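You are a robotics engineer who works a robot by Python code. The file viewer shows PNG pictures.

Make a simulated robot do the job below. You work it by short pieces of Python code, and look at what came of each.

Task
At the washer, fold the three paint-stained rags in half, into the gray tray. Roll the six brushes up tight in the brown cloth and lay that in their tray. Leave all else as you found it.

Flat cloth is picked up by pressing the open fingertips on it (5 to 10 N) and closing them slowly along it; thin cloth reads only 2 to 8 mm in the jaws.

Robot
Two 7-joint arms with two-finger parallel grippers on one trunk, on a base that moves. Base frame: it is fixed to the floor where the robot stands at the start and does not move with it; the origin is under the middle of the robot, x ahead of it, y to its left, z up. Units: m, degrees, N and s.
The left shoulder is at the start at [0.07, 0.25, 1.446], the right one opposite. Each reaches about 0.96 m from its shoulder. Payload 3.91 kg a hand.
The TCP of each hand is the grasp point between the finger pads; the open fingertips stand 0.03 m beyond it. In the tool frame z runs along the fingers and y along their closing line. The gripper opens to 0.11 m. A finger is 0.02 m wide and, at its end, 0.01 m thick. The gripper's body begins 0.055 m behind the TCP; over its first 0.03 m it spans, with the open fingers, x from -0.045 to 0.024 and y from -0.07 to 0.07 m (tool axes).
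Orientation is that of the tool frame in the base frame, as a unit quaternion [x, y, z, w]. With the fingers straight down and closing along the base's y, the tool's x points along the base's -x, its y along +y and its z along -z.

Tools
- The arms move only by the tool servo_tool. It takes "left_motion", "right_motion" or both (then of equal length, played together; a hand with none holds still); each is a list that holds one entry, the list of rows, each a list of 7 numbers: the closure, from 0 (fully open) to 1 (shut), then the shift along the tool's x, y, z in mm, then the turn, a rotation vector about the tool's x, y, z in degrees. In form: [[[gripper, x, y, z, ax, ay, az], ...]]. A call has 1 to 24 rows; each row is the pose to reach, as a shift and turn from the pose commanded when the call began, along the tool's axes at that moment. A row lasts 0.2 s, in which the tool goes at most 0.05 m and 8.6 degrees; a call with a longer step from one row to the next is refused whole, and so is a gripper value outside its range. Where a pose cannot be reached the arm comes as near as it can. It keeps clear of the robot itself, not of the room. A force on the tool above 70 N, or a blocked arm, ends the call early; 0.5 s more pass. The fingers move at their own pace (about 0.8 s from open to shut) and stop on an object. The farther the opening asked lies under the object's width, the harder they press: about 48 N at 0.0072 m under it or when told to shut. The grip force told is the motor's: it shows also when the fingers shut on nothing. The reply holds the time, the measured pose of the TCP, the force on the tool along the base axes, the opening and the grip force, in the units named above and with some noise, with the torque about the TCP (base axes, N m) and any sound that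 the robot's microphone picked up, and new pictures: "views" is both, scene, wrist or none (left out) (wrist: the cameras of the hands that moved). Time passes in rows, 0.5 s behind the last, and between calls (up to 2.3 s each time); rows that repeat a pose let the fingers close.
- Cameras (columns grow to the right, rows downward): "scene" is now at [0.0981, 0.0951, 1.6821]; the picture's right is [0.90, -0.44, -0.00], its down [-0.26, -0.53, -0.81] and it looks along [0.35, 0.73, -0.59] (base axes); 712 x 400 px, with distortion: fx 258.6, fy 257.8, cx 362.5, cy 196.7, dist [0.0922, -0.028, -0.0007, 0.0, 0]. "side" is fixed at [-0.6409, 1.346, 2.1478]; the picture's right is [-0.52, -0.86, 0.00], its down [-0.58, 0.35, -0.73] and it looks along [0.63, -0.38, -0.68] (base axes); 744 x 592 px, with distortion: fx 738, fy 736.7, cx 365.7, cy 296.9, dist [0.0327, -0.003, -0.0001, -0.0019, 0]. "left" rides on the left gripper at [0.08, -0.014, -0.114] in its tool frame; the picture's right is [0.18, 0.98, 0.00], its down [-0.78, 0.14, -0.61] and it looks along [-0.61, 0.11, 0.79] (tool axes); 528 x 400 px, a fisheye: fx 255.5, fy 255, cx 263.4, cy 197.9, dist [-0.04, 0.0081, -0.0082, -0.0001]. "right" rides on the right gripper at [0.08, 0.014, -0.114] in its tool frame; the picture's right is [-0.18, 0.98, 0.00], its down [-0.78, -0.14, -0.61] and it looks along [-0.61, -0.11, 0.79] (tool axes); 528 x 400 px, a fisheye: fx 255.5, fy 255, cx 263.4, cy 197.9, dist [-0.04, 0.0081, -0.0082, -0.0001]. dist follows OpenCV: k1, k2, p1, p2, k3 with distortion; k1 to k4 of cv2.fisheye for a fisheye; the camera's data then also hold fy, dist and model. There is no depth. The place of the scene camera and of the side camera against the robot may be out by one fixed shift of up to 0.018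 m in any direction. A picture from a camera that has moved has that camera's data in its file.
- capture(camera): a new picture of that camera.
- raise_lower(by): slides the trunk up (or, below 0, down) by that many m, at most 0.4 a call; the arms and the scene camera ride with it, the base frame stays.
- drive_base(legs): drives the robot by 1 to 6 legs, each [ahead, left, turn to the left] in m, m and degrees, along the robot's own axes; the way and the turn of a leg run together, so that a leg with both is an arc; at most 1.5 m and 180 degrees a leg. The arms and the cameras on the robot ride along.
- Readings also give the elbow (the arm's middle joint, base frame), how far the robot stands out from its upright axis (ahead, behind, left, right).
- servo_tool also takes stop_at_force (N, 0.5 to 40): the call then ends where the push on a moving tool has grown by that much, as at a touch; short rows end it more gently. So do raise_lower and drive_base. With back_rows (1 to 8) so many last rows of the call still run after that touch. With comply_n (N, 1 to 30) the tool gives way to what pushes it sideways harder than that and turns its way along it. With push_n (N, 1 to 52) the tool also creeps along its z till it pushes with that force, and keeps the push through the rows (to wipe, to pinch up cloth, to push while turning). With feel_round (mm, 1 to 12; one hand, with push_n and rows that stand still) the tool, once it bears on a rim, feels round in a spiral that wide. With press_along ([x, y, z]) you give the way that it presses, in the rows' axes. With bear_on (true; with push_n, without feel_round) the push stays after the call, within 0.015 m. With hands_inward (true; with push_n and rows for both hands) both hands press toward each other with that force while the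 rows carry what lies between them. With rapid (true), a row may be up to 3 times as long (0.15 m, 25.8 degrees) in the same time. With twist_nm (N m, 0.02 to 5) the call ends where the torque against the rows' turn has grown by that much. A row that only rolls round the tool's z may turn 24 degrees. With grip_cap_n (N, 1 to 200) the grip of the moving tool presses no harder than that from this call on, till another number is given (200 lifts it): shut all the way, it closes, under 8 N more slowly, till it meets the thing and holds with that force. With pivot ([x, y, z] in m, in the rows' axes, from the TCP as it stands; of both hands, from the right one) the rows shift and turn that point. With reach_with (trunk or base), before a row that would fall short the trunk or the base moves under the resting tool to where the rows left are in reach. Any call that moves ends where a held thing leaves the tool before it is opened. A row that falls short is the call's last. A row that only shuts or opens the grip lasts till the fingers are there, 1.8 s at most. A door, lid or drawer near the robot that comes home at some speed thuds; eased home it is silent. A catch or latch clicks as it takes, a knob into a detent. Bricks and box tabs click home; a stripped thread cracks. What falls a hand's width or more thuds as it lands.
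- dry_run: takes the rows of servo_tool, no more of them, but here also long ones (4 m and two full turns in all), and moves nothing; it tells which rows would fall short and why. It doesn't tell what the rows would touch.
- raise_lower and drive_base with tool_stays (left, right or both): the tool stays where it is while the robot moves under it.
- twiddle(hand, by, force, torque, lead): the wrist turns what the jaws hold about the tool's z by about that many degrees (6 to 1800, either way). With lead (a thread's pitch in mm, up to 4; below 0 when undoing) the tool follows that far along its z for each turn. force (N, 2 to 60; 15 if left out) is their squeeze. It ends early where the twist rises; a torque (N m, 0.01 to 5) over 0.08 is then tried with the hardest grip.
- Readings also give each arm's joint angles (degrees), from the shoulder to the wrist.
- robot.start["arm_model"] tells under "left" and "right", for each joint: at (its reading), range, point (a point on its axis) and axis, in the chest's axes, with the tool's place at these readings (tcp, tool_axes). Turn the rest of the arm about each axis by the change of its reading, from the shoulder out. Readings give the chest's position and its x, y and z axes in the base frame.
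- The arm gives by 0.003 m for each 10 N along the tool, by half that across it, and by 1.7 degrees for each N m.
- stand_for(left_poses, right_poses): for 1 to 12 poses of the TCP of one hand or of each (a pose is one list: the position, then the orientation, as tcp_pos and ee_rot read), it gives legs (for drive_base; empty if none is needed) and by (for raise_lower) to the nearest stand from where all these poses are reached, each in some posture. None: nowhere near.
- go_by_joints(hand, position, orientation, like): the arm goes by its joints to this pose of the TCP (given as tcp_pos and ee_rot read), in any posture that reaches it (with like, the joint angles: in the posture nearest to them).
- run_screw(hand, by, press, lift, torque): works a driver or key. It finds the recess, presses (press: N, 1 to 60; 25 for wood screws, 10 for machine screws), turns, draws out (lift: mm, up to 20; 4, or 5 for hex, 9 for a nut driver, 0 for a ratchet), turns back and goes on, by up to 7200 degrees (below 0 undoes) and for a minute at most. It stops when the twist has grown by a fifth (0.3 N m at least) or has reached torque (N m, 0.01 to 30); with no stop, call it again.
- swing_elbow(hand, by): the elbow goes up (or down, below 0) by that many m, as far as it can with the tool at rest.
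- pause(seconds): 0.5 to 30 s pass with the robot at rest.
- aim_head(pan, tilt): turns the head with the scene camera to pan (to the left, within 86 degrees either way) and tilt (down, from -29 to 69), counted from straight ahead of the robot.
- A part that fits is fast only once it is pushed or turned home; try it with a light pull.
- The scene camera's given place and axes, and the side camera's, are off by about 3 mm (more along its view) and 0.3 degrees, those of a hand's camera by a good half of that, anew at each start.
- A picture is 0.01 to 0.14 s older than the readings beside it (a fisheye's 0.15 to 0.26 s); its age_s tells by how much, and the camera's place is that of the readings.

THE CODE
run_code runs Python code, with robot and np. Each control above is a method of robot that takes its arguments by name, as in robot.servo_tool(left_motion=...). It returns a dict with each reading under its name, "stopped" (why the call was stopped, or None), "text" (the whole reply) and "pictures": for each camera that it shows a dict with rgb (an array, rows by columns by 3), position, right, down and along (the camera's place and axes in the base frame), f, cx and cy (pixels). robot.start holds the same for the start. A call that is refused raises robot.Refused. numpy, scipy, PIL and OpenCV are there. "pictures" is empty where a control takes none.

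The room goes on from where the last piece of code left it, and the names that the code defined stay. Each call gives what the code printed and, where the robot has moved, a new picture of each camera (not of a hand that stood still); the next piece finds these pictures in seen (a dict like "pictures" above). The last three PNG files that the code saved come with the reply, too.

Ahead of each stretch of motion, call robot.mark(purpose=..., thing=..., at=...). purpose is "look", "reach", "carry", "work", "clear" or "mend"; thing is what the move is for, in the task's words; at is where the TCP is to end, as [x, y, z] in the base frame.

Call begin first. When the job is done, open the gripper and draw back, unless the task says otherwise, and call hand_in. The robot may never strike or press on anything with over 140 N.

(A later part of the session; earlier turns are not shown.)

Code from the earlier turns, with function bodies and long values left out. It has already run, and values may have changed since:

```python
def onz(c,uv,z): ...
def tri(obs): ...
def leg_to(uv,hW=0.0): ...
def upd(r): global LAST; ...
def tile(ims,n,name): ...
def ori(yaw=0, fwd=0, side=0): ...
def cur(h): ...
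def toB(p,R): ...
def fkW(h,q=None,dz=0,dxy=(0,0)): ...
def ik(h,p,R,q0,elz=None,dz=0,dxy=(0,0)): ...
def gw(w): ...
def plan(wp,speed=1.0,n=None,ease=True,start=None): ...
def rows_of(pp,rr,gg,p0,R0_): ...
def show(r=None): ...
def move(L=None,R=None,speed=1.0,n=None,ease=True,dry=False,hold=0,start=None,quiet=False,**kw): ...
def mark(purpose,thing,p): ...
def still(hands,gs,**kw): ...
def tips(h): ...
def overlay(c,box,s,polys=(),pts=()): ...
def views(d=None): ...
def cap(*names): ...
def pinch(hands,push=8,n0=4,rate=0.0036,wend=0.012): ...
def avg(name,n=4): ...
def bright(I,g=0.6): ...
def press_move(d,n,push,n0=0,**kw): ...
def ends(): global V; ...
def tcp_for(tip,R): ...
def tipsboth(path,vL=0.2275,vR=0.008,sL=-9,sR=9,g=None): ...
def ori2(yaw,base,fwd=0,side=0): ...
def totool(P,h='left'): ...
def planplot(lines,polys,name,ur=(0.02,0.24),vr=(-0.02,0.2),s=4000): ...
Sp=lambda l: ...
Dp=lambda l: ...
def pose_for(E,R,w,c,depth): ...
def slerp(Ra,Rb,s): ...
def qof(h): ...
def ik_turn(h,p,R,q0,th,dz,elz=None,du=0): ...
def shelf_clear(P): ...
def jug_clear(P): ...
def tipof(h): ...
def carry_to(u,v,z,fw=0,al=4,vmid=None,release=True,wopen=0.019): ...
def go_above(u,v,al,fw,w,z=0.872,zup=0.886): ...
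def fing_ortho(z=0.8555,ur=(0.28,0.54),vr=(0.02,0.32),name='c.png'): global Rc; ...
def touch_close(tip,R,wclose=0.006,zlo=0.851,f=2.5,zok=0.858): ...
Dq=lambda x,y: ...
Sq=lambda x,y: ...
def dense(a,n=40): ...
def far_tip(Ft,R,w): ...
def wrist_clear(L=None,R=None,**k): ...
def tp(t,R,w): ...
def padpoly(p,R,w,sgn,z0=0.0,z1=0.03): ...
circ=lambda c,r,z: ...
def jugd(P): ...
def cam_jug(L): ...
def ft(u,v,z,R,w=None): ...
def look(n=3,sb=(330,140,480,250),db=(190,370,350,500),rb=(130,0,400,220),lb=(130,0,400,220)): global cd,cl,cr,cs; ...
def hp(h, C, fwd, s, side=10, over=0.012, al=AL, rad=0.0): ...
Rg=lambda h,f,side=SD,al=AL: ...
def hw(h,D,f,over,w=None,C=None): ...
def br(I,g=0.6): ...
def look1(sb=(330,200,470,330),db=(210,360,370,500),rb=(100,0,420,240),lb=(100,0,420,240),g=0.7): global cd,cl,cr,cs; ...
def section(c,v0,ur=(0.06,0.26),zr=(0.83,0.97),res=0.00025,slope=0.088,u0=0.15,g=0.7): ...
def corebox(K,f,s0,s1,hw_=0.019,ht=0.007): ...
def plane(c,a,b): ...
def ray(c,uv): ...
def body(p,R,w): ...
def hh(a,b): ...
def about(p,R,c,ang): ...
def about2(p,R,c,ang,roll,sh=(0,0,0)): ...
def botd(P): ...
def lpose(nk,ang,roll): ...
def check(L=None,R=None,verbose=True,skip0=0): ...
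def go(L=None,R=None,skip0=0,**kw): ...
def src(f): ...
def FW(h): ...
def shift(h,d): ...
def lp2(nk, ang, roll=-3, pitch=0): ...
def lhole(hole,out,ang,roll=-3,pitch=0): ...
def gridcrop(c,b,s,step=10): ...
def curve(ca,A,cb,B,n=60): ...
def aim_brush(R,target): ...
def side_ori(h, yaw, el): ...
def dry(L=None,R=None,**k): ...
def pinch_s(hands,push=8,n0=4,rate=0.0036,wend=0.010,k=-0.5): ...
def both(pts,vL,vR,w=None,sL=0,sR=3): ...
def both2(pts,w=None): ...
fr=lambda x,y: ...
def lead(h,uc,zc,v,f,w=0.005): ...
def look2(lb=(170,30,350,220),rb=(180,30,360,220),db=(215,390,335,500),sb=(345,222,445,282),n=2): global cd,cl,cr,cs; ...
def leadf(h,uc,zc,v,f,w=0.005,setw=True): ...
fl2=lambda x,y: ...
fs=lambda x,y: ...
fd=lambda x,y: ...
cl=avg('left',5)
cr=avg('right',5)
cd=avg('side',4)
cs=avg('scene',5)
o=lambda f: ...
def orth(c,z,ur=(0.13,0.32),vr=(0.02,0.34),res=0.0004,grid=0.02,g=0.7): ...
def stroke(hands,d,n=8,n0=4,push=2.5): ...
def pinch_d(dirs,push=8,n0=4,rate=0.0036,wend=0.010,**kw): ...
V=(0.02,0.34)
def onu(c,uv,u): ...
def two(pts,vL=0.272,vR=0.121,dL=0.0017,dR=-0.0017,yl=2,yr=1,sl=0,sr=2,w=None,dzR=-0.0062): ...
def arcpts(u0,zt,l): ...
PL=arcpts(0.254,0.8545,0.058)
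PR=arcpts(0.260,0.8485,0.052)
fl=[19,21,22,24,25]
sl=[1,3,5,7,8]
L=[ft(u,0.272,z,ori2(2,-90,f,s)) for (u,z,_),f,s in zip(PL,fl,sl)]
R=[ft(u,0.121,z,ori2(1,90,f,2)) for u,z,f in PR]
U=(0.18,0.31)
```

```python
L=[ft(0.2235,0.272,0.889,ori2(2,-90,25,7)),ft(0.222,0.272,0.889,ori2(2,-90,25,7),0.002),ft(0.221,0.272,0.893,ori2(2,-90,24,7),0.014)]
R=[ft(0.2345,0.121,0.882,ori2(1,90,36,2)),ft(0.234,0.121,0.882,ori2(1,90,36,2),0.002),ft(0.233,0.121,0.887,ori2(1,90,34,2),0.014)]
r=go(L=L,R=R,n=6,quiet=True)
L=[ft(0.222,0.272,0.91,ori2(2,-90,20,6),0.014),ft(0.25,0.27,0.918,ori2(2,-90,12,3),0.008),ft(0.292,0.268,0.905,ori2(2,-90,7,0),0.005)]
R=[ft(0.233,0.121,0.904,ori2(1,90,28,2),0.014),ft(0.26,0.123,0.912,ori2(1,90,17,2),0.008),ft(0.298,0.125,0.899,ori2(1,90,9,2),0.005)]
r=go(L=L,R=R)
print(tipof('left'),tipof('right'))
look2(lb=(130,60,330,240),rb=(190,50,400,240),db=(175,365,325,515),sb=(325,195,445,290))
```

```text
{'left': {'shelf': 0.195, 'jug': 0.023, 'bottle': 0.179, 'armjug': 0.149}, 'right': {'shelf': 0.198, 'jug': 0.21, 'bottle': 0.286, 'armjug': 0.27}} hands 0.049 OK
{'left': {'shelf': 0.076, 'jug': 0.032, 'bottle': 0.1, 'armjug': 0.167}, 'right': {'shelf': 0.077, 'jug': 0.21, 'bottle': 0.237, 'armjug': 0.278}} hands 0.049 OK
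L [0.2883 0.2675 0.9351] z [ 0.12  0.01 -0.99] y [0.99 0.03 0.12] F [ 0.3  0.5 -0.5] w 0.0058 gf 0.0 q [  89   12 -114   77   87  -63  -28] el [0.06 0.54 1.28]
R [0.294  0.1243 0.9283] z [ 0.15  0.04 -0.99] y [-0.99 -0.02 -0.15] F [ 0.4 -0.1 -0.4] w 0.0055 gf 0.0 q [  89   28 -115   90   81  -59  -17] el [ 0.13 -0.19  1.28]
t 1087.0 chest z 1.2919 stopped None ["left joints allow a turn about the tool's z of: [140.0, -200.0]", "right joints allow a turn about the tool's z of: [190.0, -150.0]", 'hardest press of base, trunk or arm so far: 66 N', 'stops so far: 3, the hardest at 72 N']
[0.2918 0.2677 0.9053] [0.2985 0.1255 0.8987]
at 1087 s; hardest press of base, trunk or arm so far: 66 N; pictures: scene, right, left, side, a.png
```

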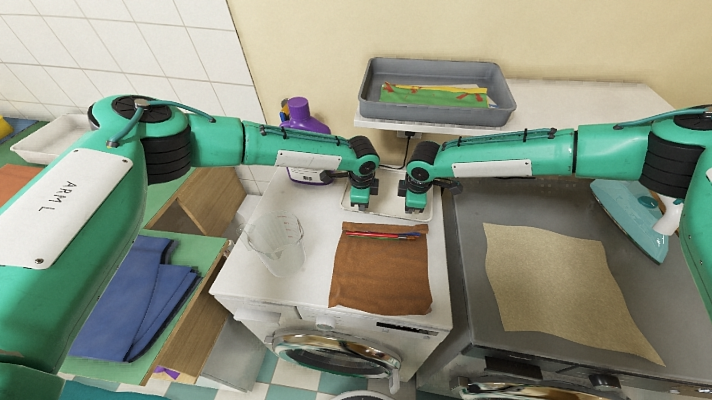

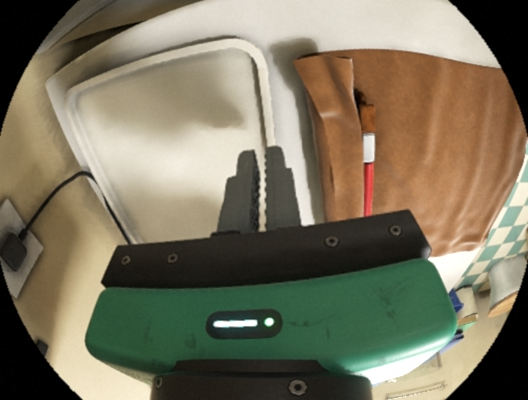

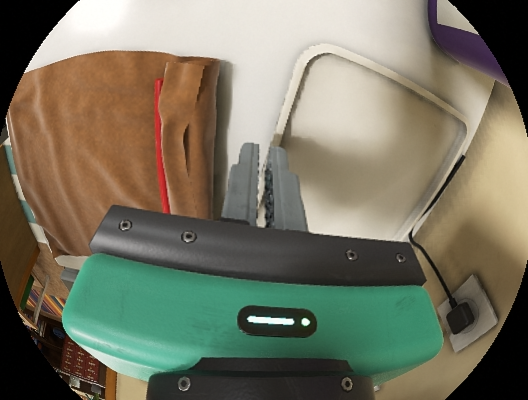

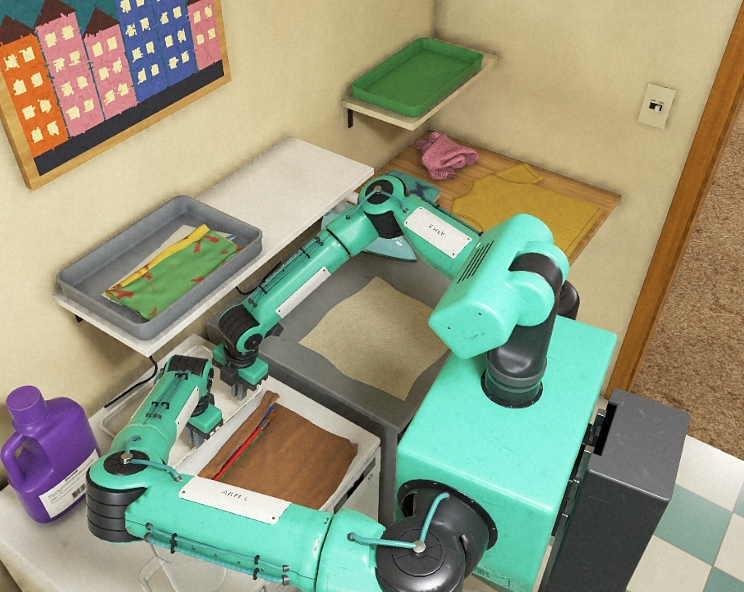

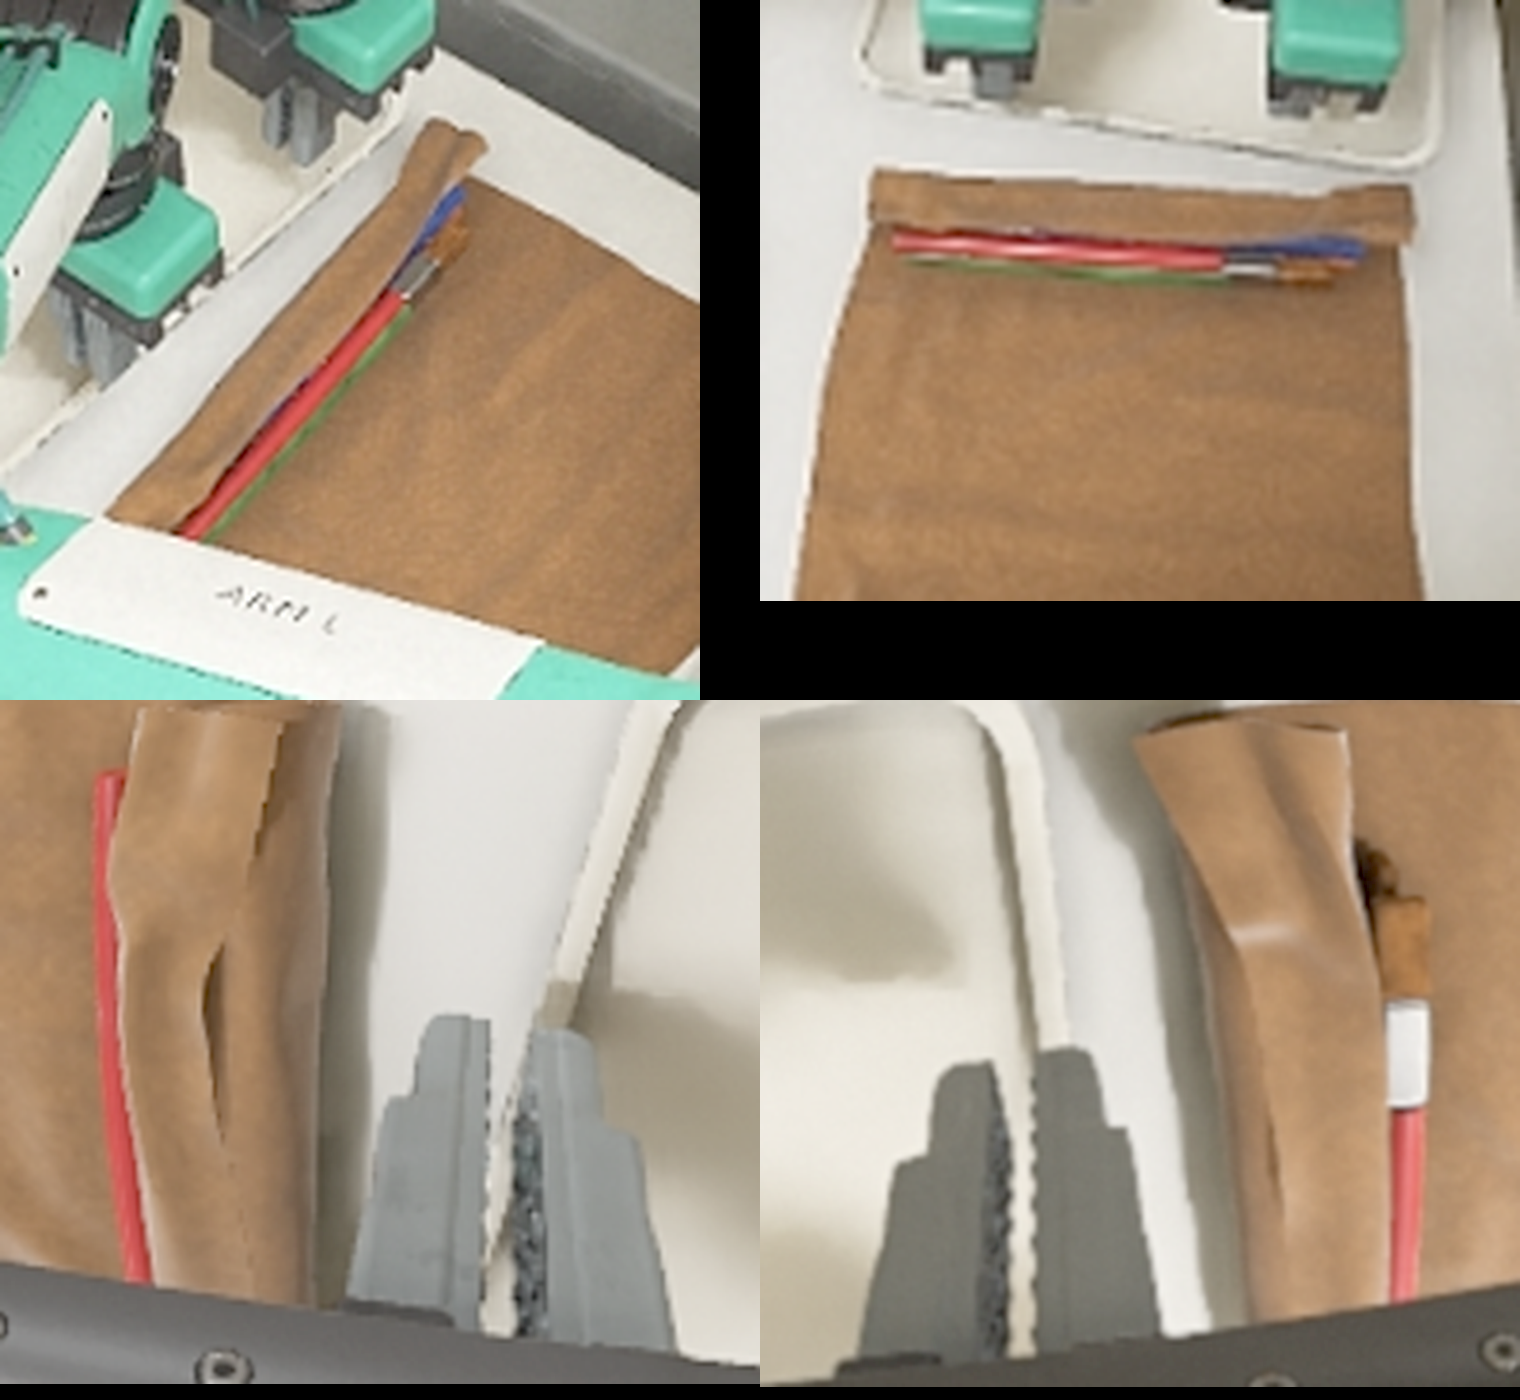

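```python
tile([gridcrop(cl,(145,50,245,200),5.5),gridcrop(cr,(285,45,385,200),5.5),gridcrop(cd,(190,385,290,485),8)],3,'b.png')
tile([gridcrop(cs,(335,212,435,250),14)],1,'c.png')
```

```text
at 1087 s; hardest press of base, trunk or arm so far: 66 N; pictures: c.png
```

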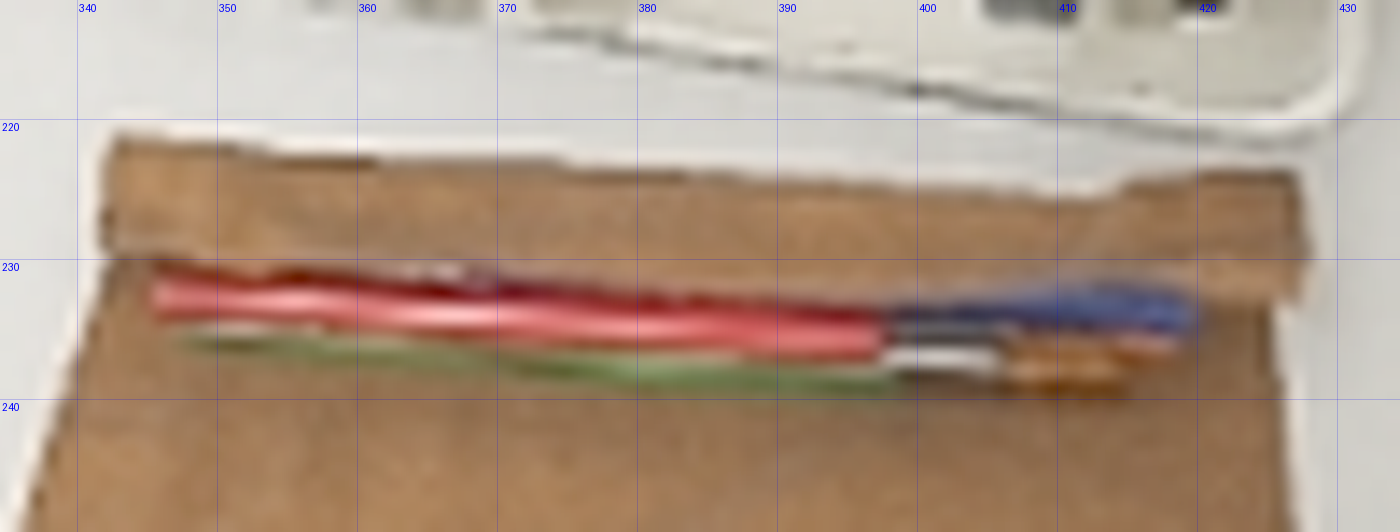

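```python
tile([gridcrop(cl,(145,50,245,200),5),gridcrop(cr,(285,45,385,200),5),gridcrop(cd,(190,385,290,485),6.4)],3,'b.png')
print('R hem corner',tri([(cr,(294.5,60.5)),(cs,(427,223.7))]))
print('R fold end',tri([(cr,(351.5,58.5)),(cs,(427.3,233))]))
print('L fold end',tri([(cl,(166,62)),(cs,(342,229.5))]))
for uv in [(183,140),(187.5,127),(188,172),(203.5,66)]:
    print(uv,[onz(cl,uv,z)[0].round(4)[:2] for z in (0.88,0.886)])
for uv in [(322,118),(332,180)]:
    print(uv,[onz(cr,uv,z)[0].round(4)[:2] for z in (0.874,0.88)])
```

```text
R hem corner (array([0.274 , 0.0681, 0.8771]), [0.0009, 0.0009])
R fold end (array([0.2395, 0.0682, 0.8788]), [0.0012, 0.0012])
L fold end (array([0.218 , 0.3168, 0.8769]), [0.0017, 0.0017])
(183, 140) [array([0.235 , 0.2625]), array([0.2358, 0.2655])]
(187.5, 127) [array([0.2375, 0.2731]), array([0.2382, 0.2757])]
(188, 172) [array([0.2403, 0.2353]), array([0.2409, 0.2392])]
(203.5, 66) [array([0.2432, 0.3179]), array([0.2437, 0.3189])]
(322, 118) [array([0.2598, 0.109 ]), array([0.26  , 0.1064])]
(332, 180) [array([0.2537, 0.162 ]), array([0.2542, 0.1574])]
at 1087 s; hardest press of base, trunk or arm so far: 66 N; pictures: b.png
```

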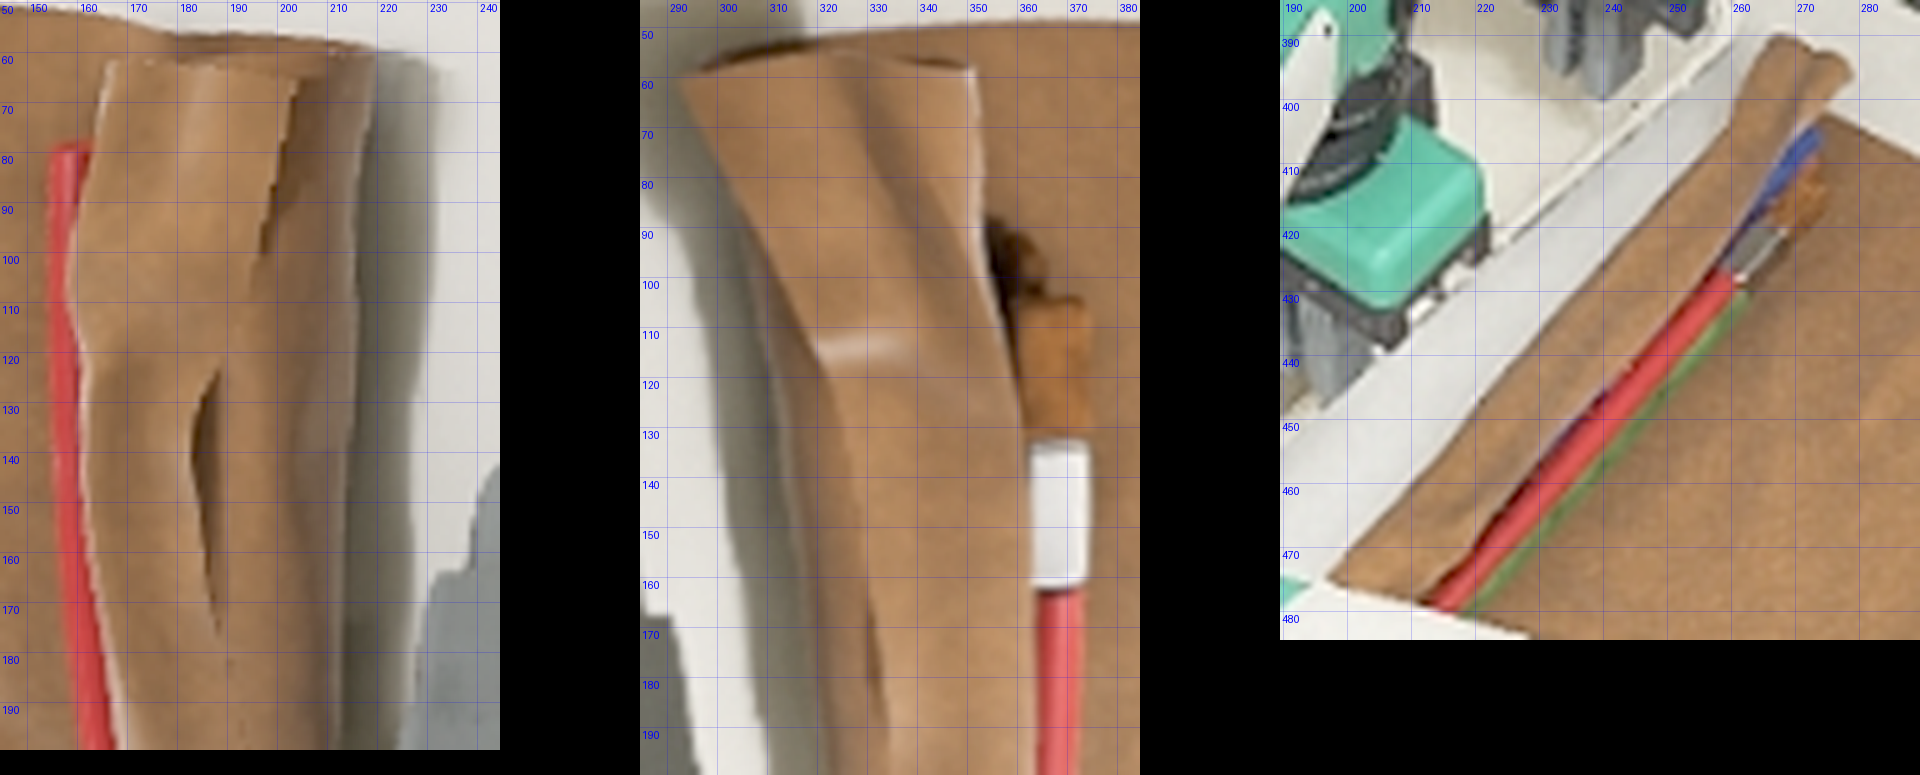

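```python
mark('work','brown cloth',(0.23,0.125,0.908))
def ldr(uc,zc,v,f): 
    p,Rr,_=lead('right',uc,zc,v,f); return (p,Rr,None)
R=[ldr(0.283,0.872,0.092,6),ldr(0.268,0.8705,0.09,4),ldr(0.259,0.877,0.091,3),ldr(0.236,0.8778,0.10,2),ldr(0.220,0.8778,0.125,2)]
L=[ft(0.27,0.268,0.925,ori2(2,-90,6,0),0.01),ft(0.23,0.268,0.935,ori2(2,-90,3,0),0.015),ft(0.19,0.268,0.94,ori2(1,-90,0,0),0.02),ft(0.13,0.268,0.94,ori2(0,-90,0,0),0.025),ft(0.07,0.27,0.925,ori2(0,-90,0,0),0.028)]
r=go(L=L,R=R,n=14)
print(tipof('left'),tipof('right'))
look2(lb=(260,60,480,240),rb=(170,50,380,240),db=(175,365,325,515),sb=(325,195,445,290))
```

```text
{'left': {'shelf': 0.081, 'jug': 0.059, 'bottle': 0.107, 'armjug': 0.179}, 'right': {'shelf': 0.078, 'jug': 0.212, 'bottle': 0.253, 'armjug': 0.286}} hands 0.076 OK
L [0.0701 0.2697 0.9547] z [ 0.01 -0.   -1.  ] y [1.   0.   0.01] F [ 0.5  0.4 -0.3] w 0.0284 gf 0.1 q [  93   21 -118  116   80  -65   -1] el [0.03 0.6  1.3 ]
R [0.2311 0.1243 0.9089] z [ 0.04 -0.   -1.  ] y [-1.   -0.   -0.04] F [ 0.5 -0.1 -0.1] w 0.0055 gf 0.0 q [  88   28 -116   96   82  -63  -11] el [ 0.13 -0.19  1.27]
t 1090.3 chest z 1.2931 stopped None ["left joints allow a turn about the tool's z of: [170.0, -180.0]", "right joints allow a turn about the tool's z of: [190.0, -160.0]", 'hardest press of base, trunk or arm so far: 66 N', 'stops so far: 3, the hardest at 72 N']
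[0.0703 0.2697 0.9247] [0.2323 0.1242 0.8789]
at 1090 s; hardest press of base, trunk or arm so far: 66 N; pictures: scene, right, left, side, a.png
```

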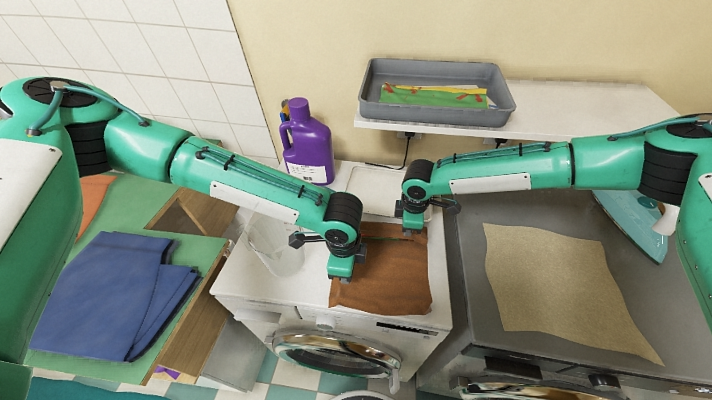

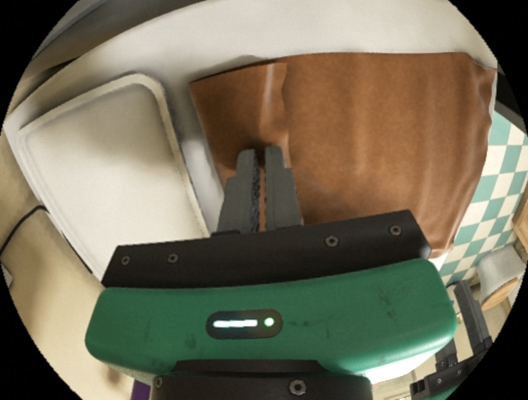

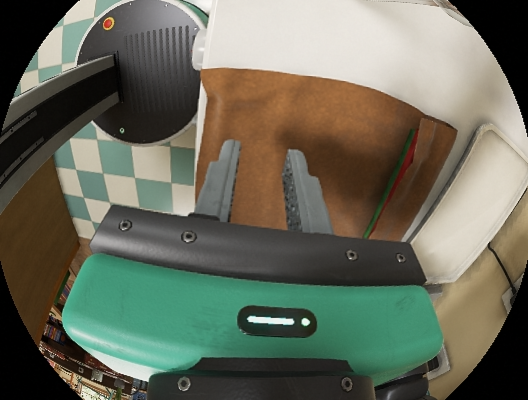

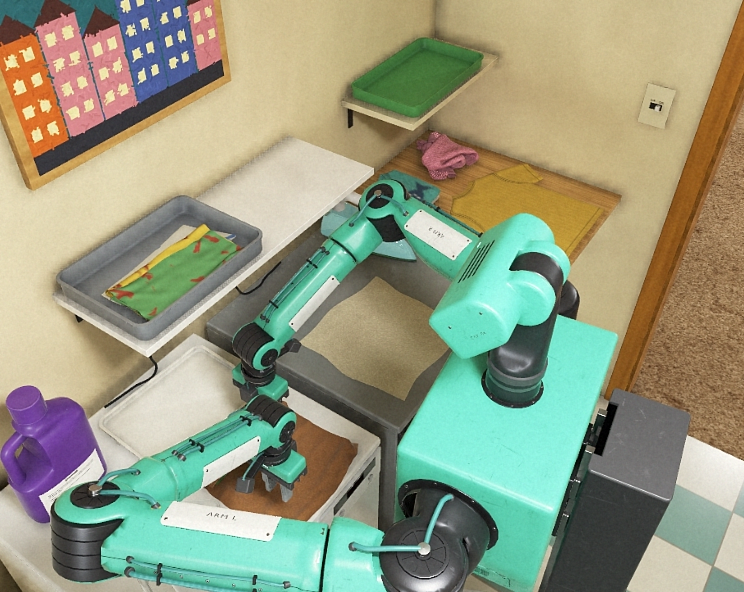

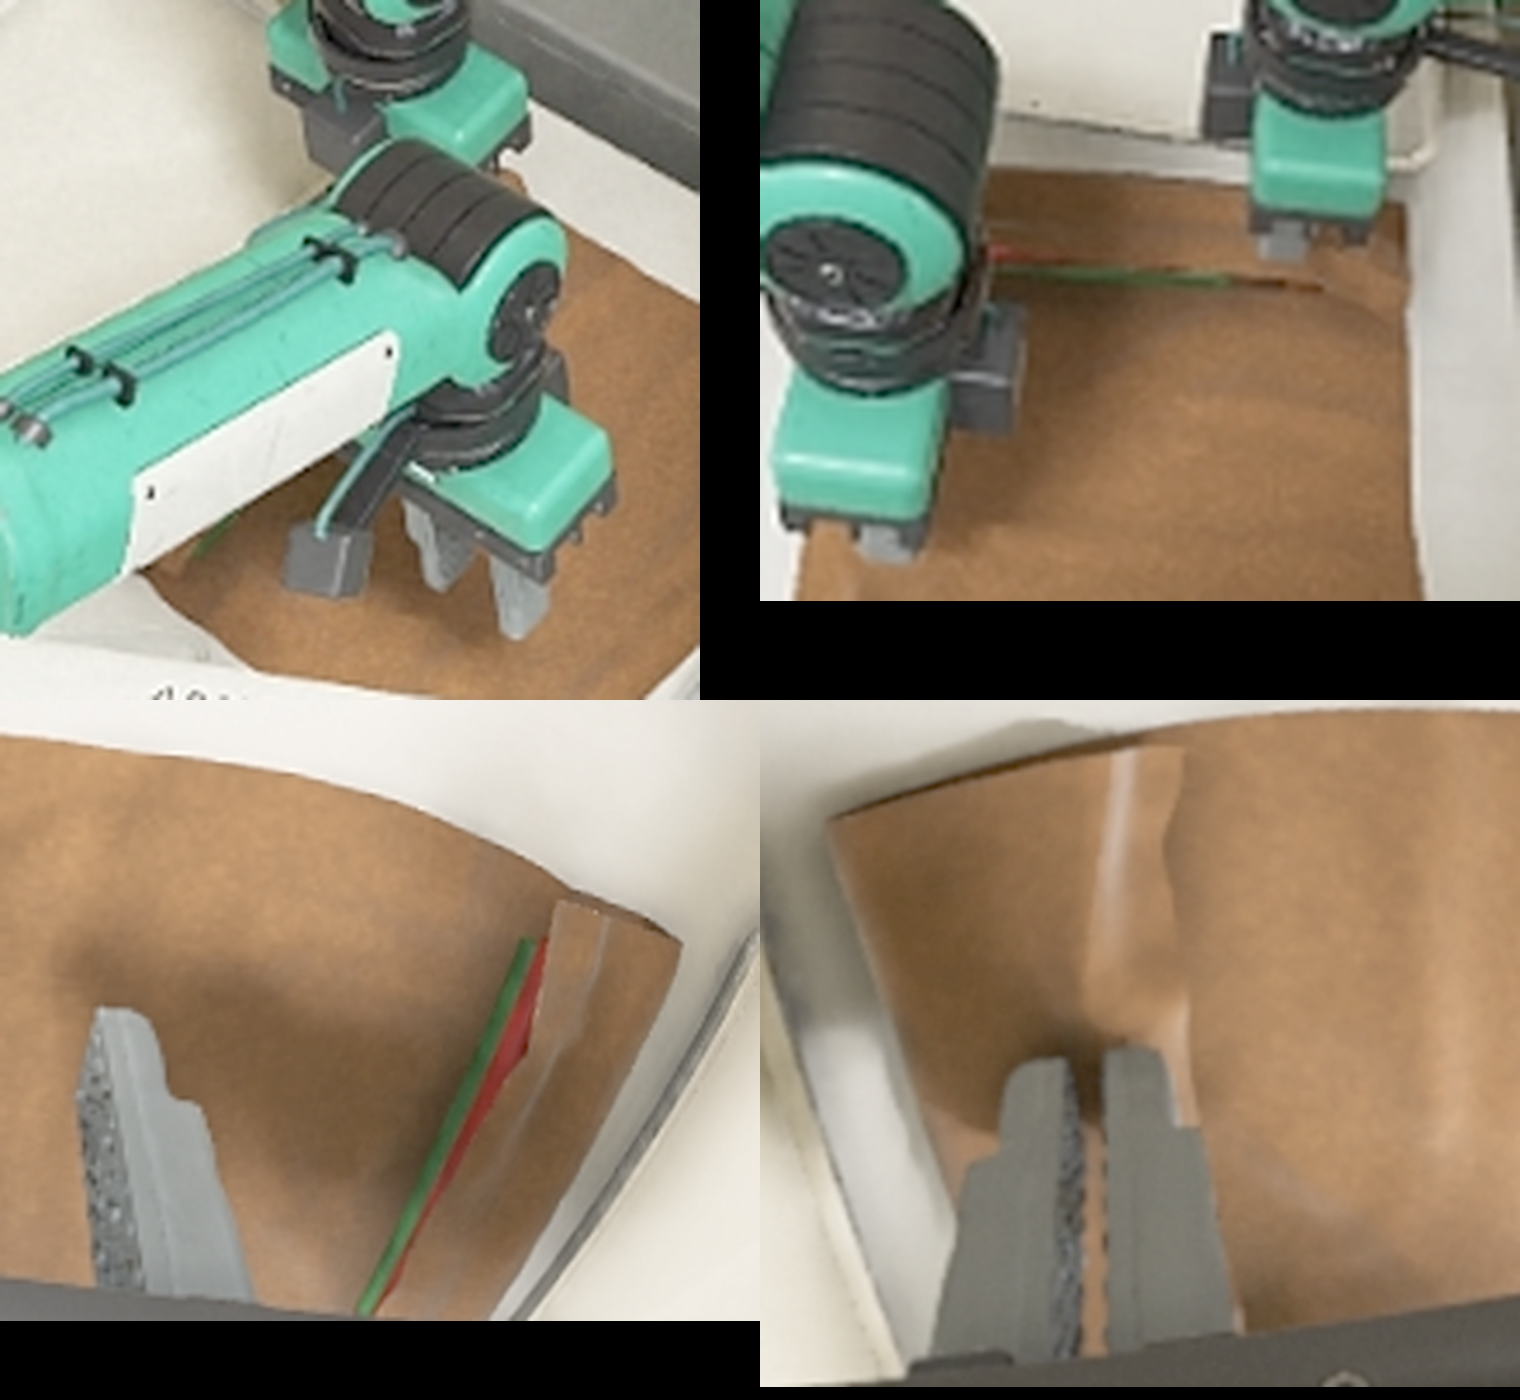

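```python
mark('reach','brown cloth',(0.038,0.12,0.886))
RLn=ori2(0,-90,0,0); RRn=ori2(0,90,0,2)
L=[ft(0.066,0.27,0.92,RLn,0.028),ft(0.05,0.27,0.90,RLn,0.029),ft(0.04,0.27,0.88,RLn,0.029),ft(0.039,0.27,0.868,RLn,0.029)]
R=[ft(0.225,0.123,0.90,RRn,0.01),ft(0.12,0.12,0.905,RRn,0.024),ft(0.045,0.12,0.88,RRn,0.029),ft(0.038,0.12,0.862,RRn,0.029)]
r=go(L=L,R=R)
look2(lb=(170,50,480,240),rb=(50,50,350,240),db=(195,375,365,545),sb=(325,205,445,330))
tile([orth(cl,0.855,(-0.02,0.10),V,0.00035),orth(cr,0.849,(-0.02,0.10),V,0.00035),orth(cl,0.861,(0.18,0.31),V,0.00035),orth(cr,0.855,(0.18,0.31),V,0.00035)],2,'b.png')
```

```text
{'left': {'shelf': 0.267, 'jug': 0.027, 'bottle': 0.279, 'armjug': 0.144}, 'right': {'shelf': 0.11, 'jug': 0.208, 'bottle': 0.26, 'armjug': 0.281}} hands 0.059 OK
L [0.0388 0.2706 0.8975] z [-0. -0. -1.] y [ 1. -0. -0.] F [ 0.4  0.4 -0.5] w 0.0284 gf 0.0 q [  87   20 -121  117   72  -63    3] el [0.04 0.6  1.26]
R [0.0376 0.1189 0.8915] z [-0.    0.03 -1.  ] y [-1.  0.  0.] F [ 0.5 -0.2 -0.3] w 0.0273 gf 0.0 q [  83   31 -121  123   64  -64   18] el [ 0.12 -0.21  1.24]
t 1092.2 chest z 1.2937 stopped None ["left joints allow a turn about the tool's z of: [180.0, -200.0]", "right joints allow a turn about the tool's z of: [200.0, -200.0]", 'hardest press of base, trunk or arm so far: 66 N', 'stops so far: 3, the hardest at 72 N']
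at 1092 s; hardest press of base, trunk or arm so far: 66 N; pictures: scene, right, left, side, a.png, b.png
```

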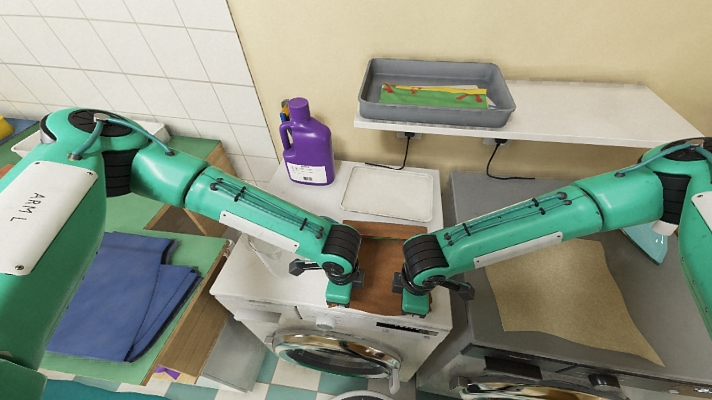

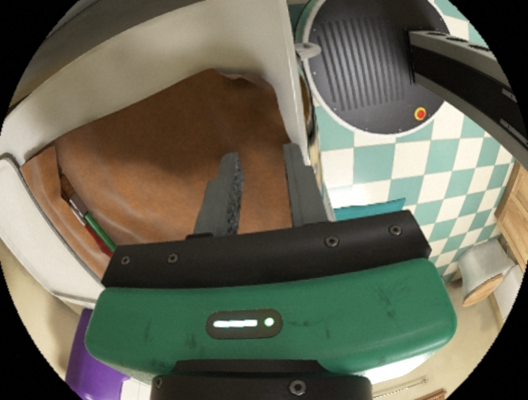

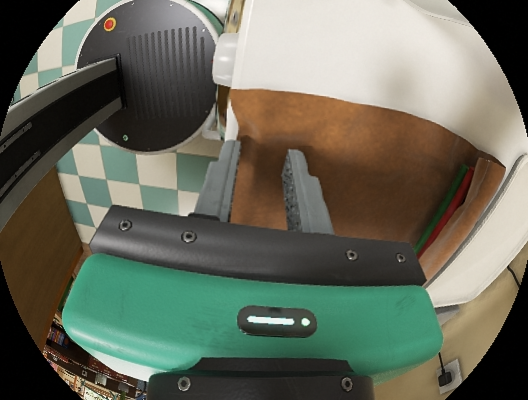

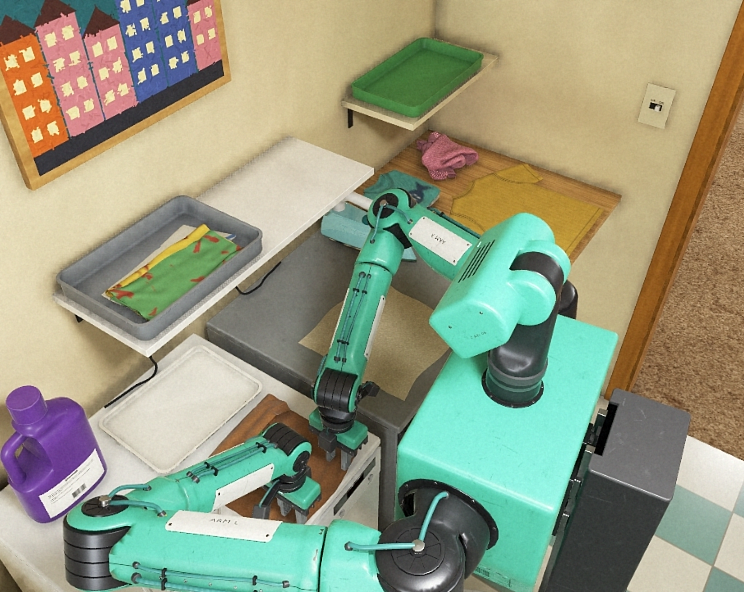

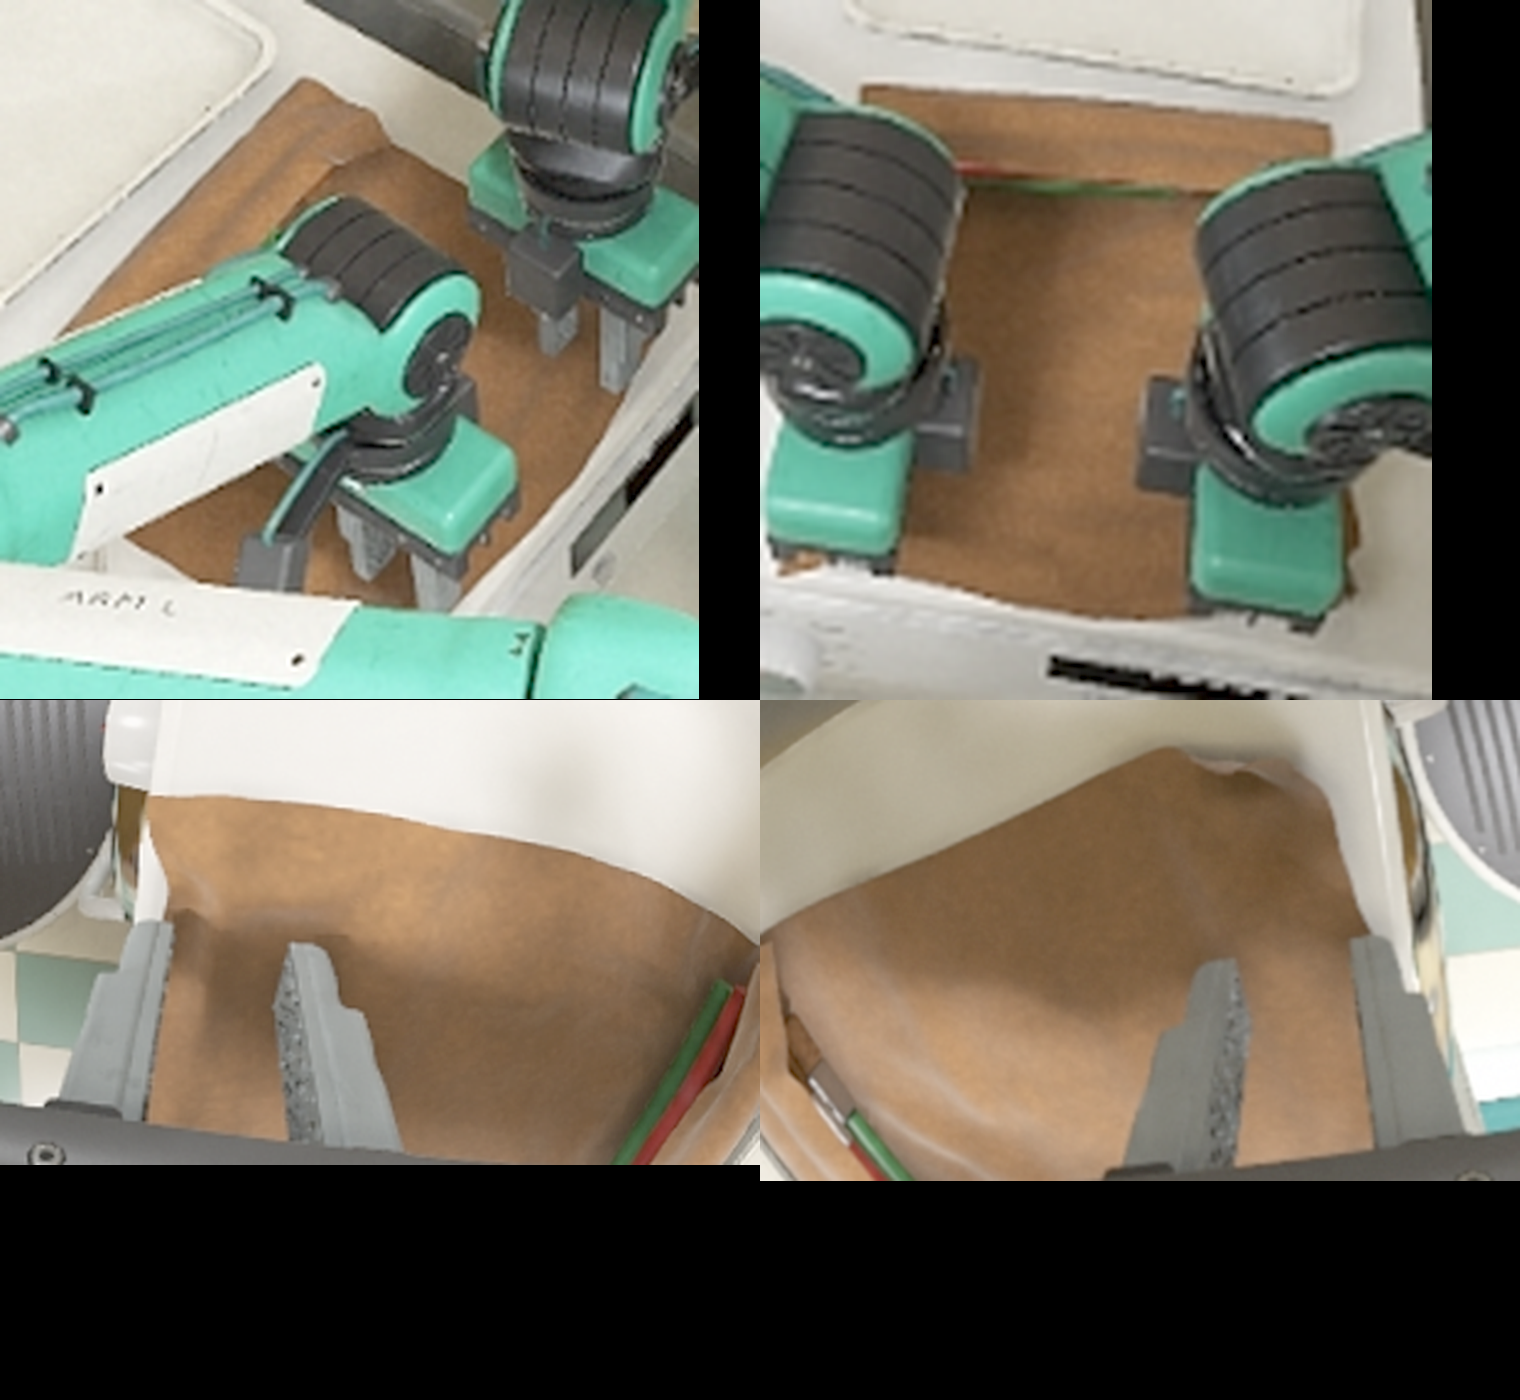

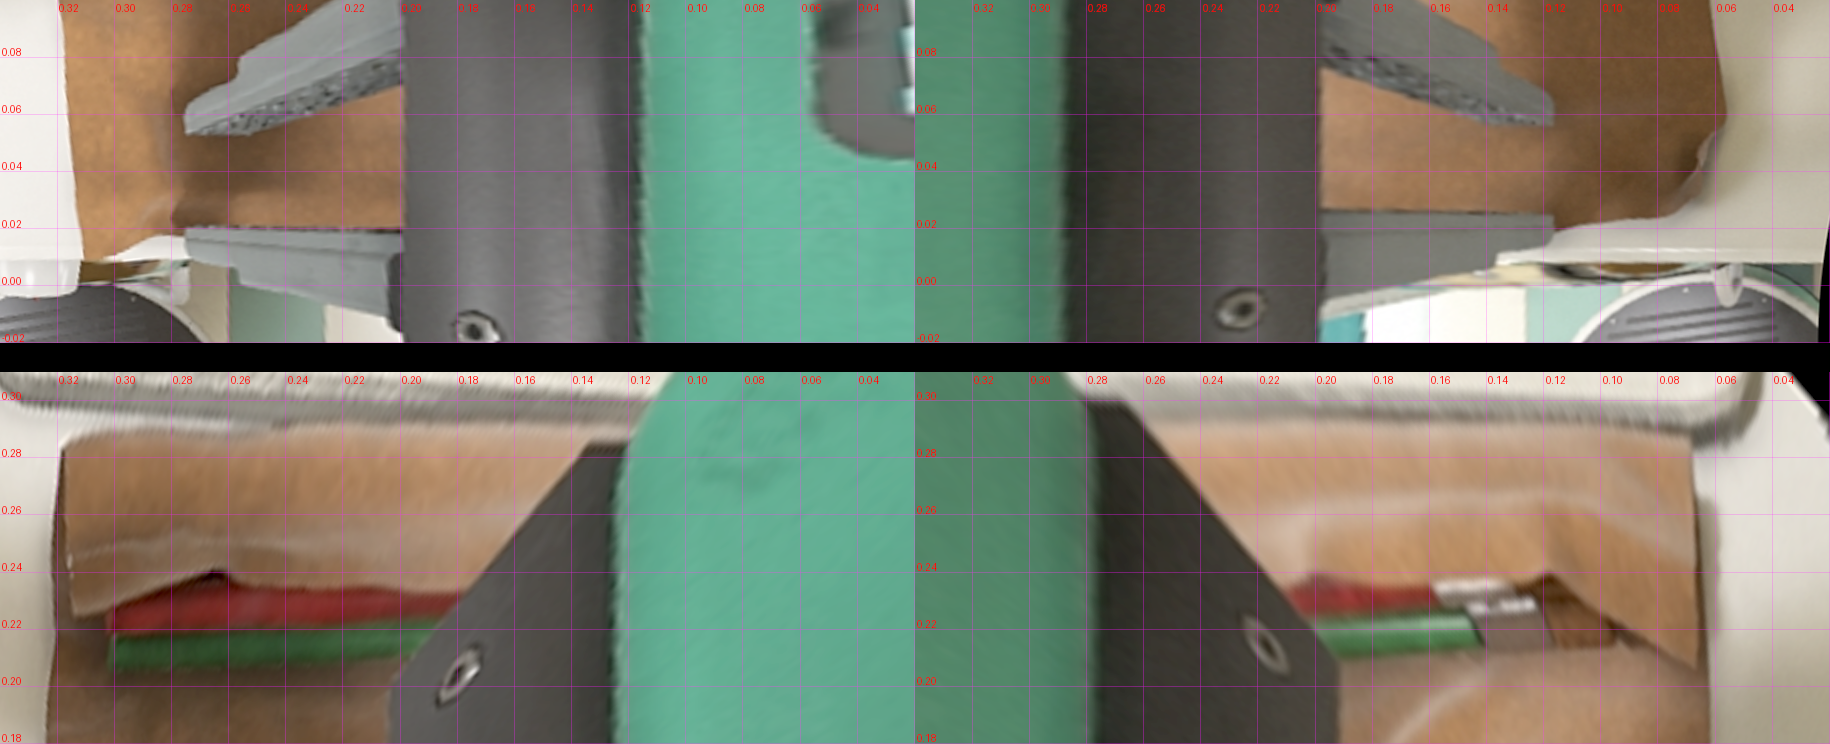

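```python
mark('work','brown cloth',(0.046,0.12,0.878))
r=go(L=[ft(0.0395,0.27,0.859,RLn,0.0285)],R=[ft(0.0395,0.12,0.8535,RRn,0.0285)],n=2,quiet=True)
r=pinch_s(['left','right'],push=8,n0=3,k=0.42)
print(tipof('left'),tipof('right'))
look2(lb=(170,50,400,240),rb=(130,50,350,240),db=(195,375,365,545),sb=(325,205,445,330))
```

```text
{'left': {'shelf': 0.291, 'jug': 0.021, 'bottle': 0.304, 'armjug': 0.128}, 'right': {'shelf': 0.207, 'jug': 0.22, 'bottle': 0.377, 'armjug': 0.28}} hands 0.059 OK
L [0.0465 0.2698 0.8832] z [ 0. -0. -1.] y [ 1. -0.  0.] F [ 0.7 -0.6  4.9] w 0.0023 gf 13.9 q [  86   20 -122  114   71  -62    2] el [0.04 0.59 1.25]
R [0.0467 0.1194 0.8784] z [ 0.    0.03 -1.  ] y [-1.  0. -0.] F [-1.4 -1.4 10.6] w 0.0017 gf 23.6 q [  82   30 -121  121   63  -63   17] el [ 0.12 -0.21  1.23]
t 1100.1 chest z 1.2936 stopped None ["left joints allow a turn about the tool's z of: [180.0, -210.0]", "right joints allow a turn about the tool's z of: [200.0, -200.0]", 'hardest press of base, trunk or arm so far: 66 N', 'stops so far: 3, the hardest at 72 N']
[0.0466 0.2698 0.8532] [0.0468 0.1204 0.8484]
at 1100 s; hardest press of base, trunk or arm so far: 66 N; pictures: scene, right, left, side, a.png
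```

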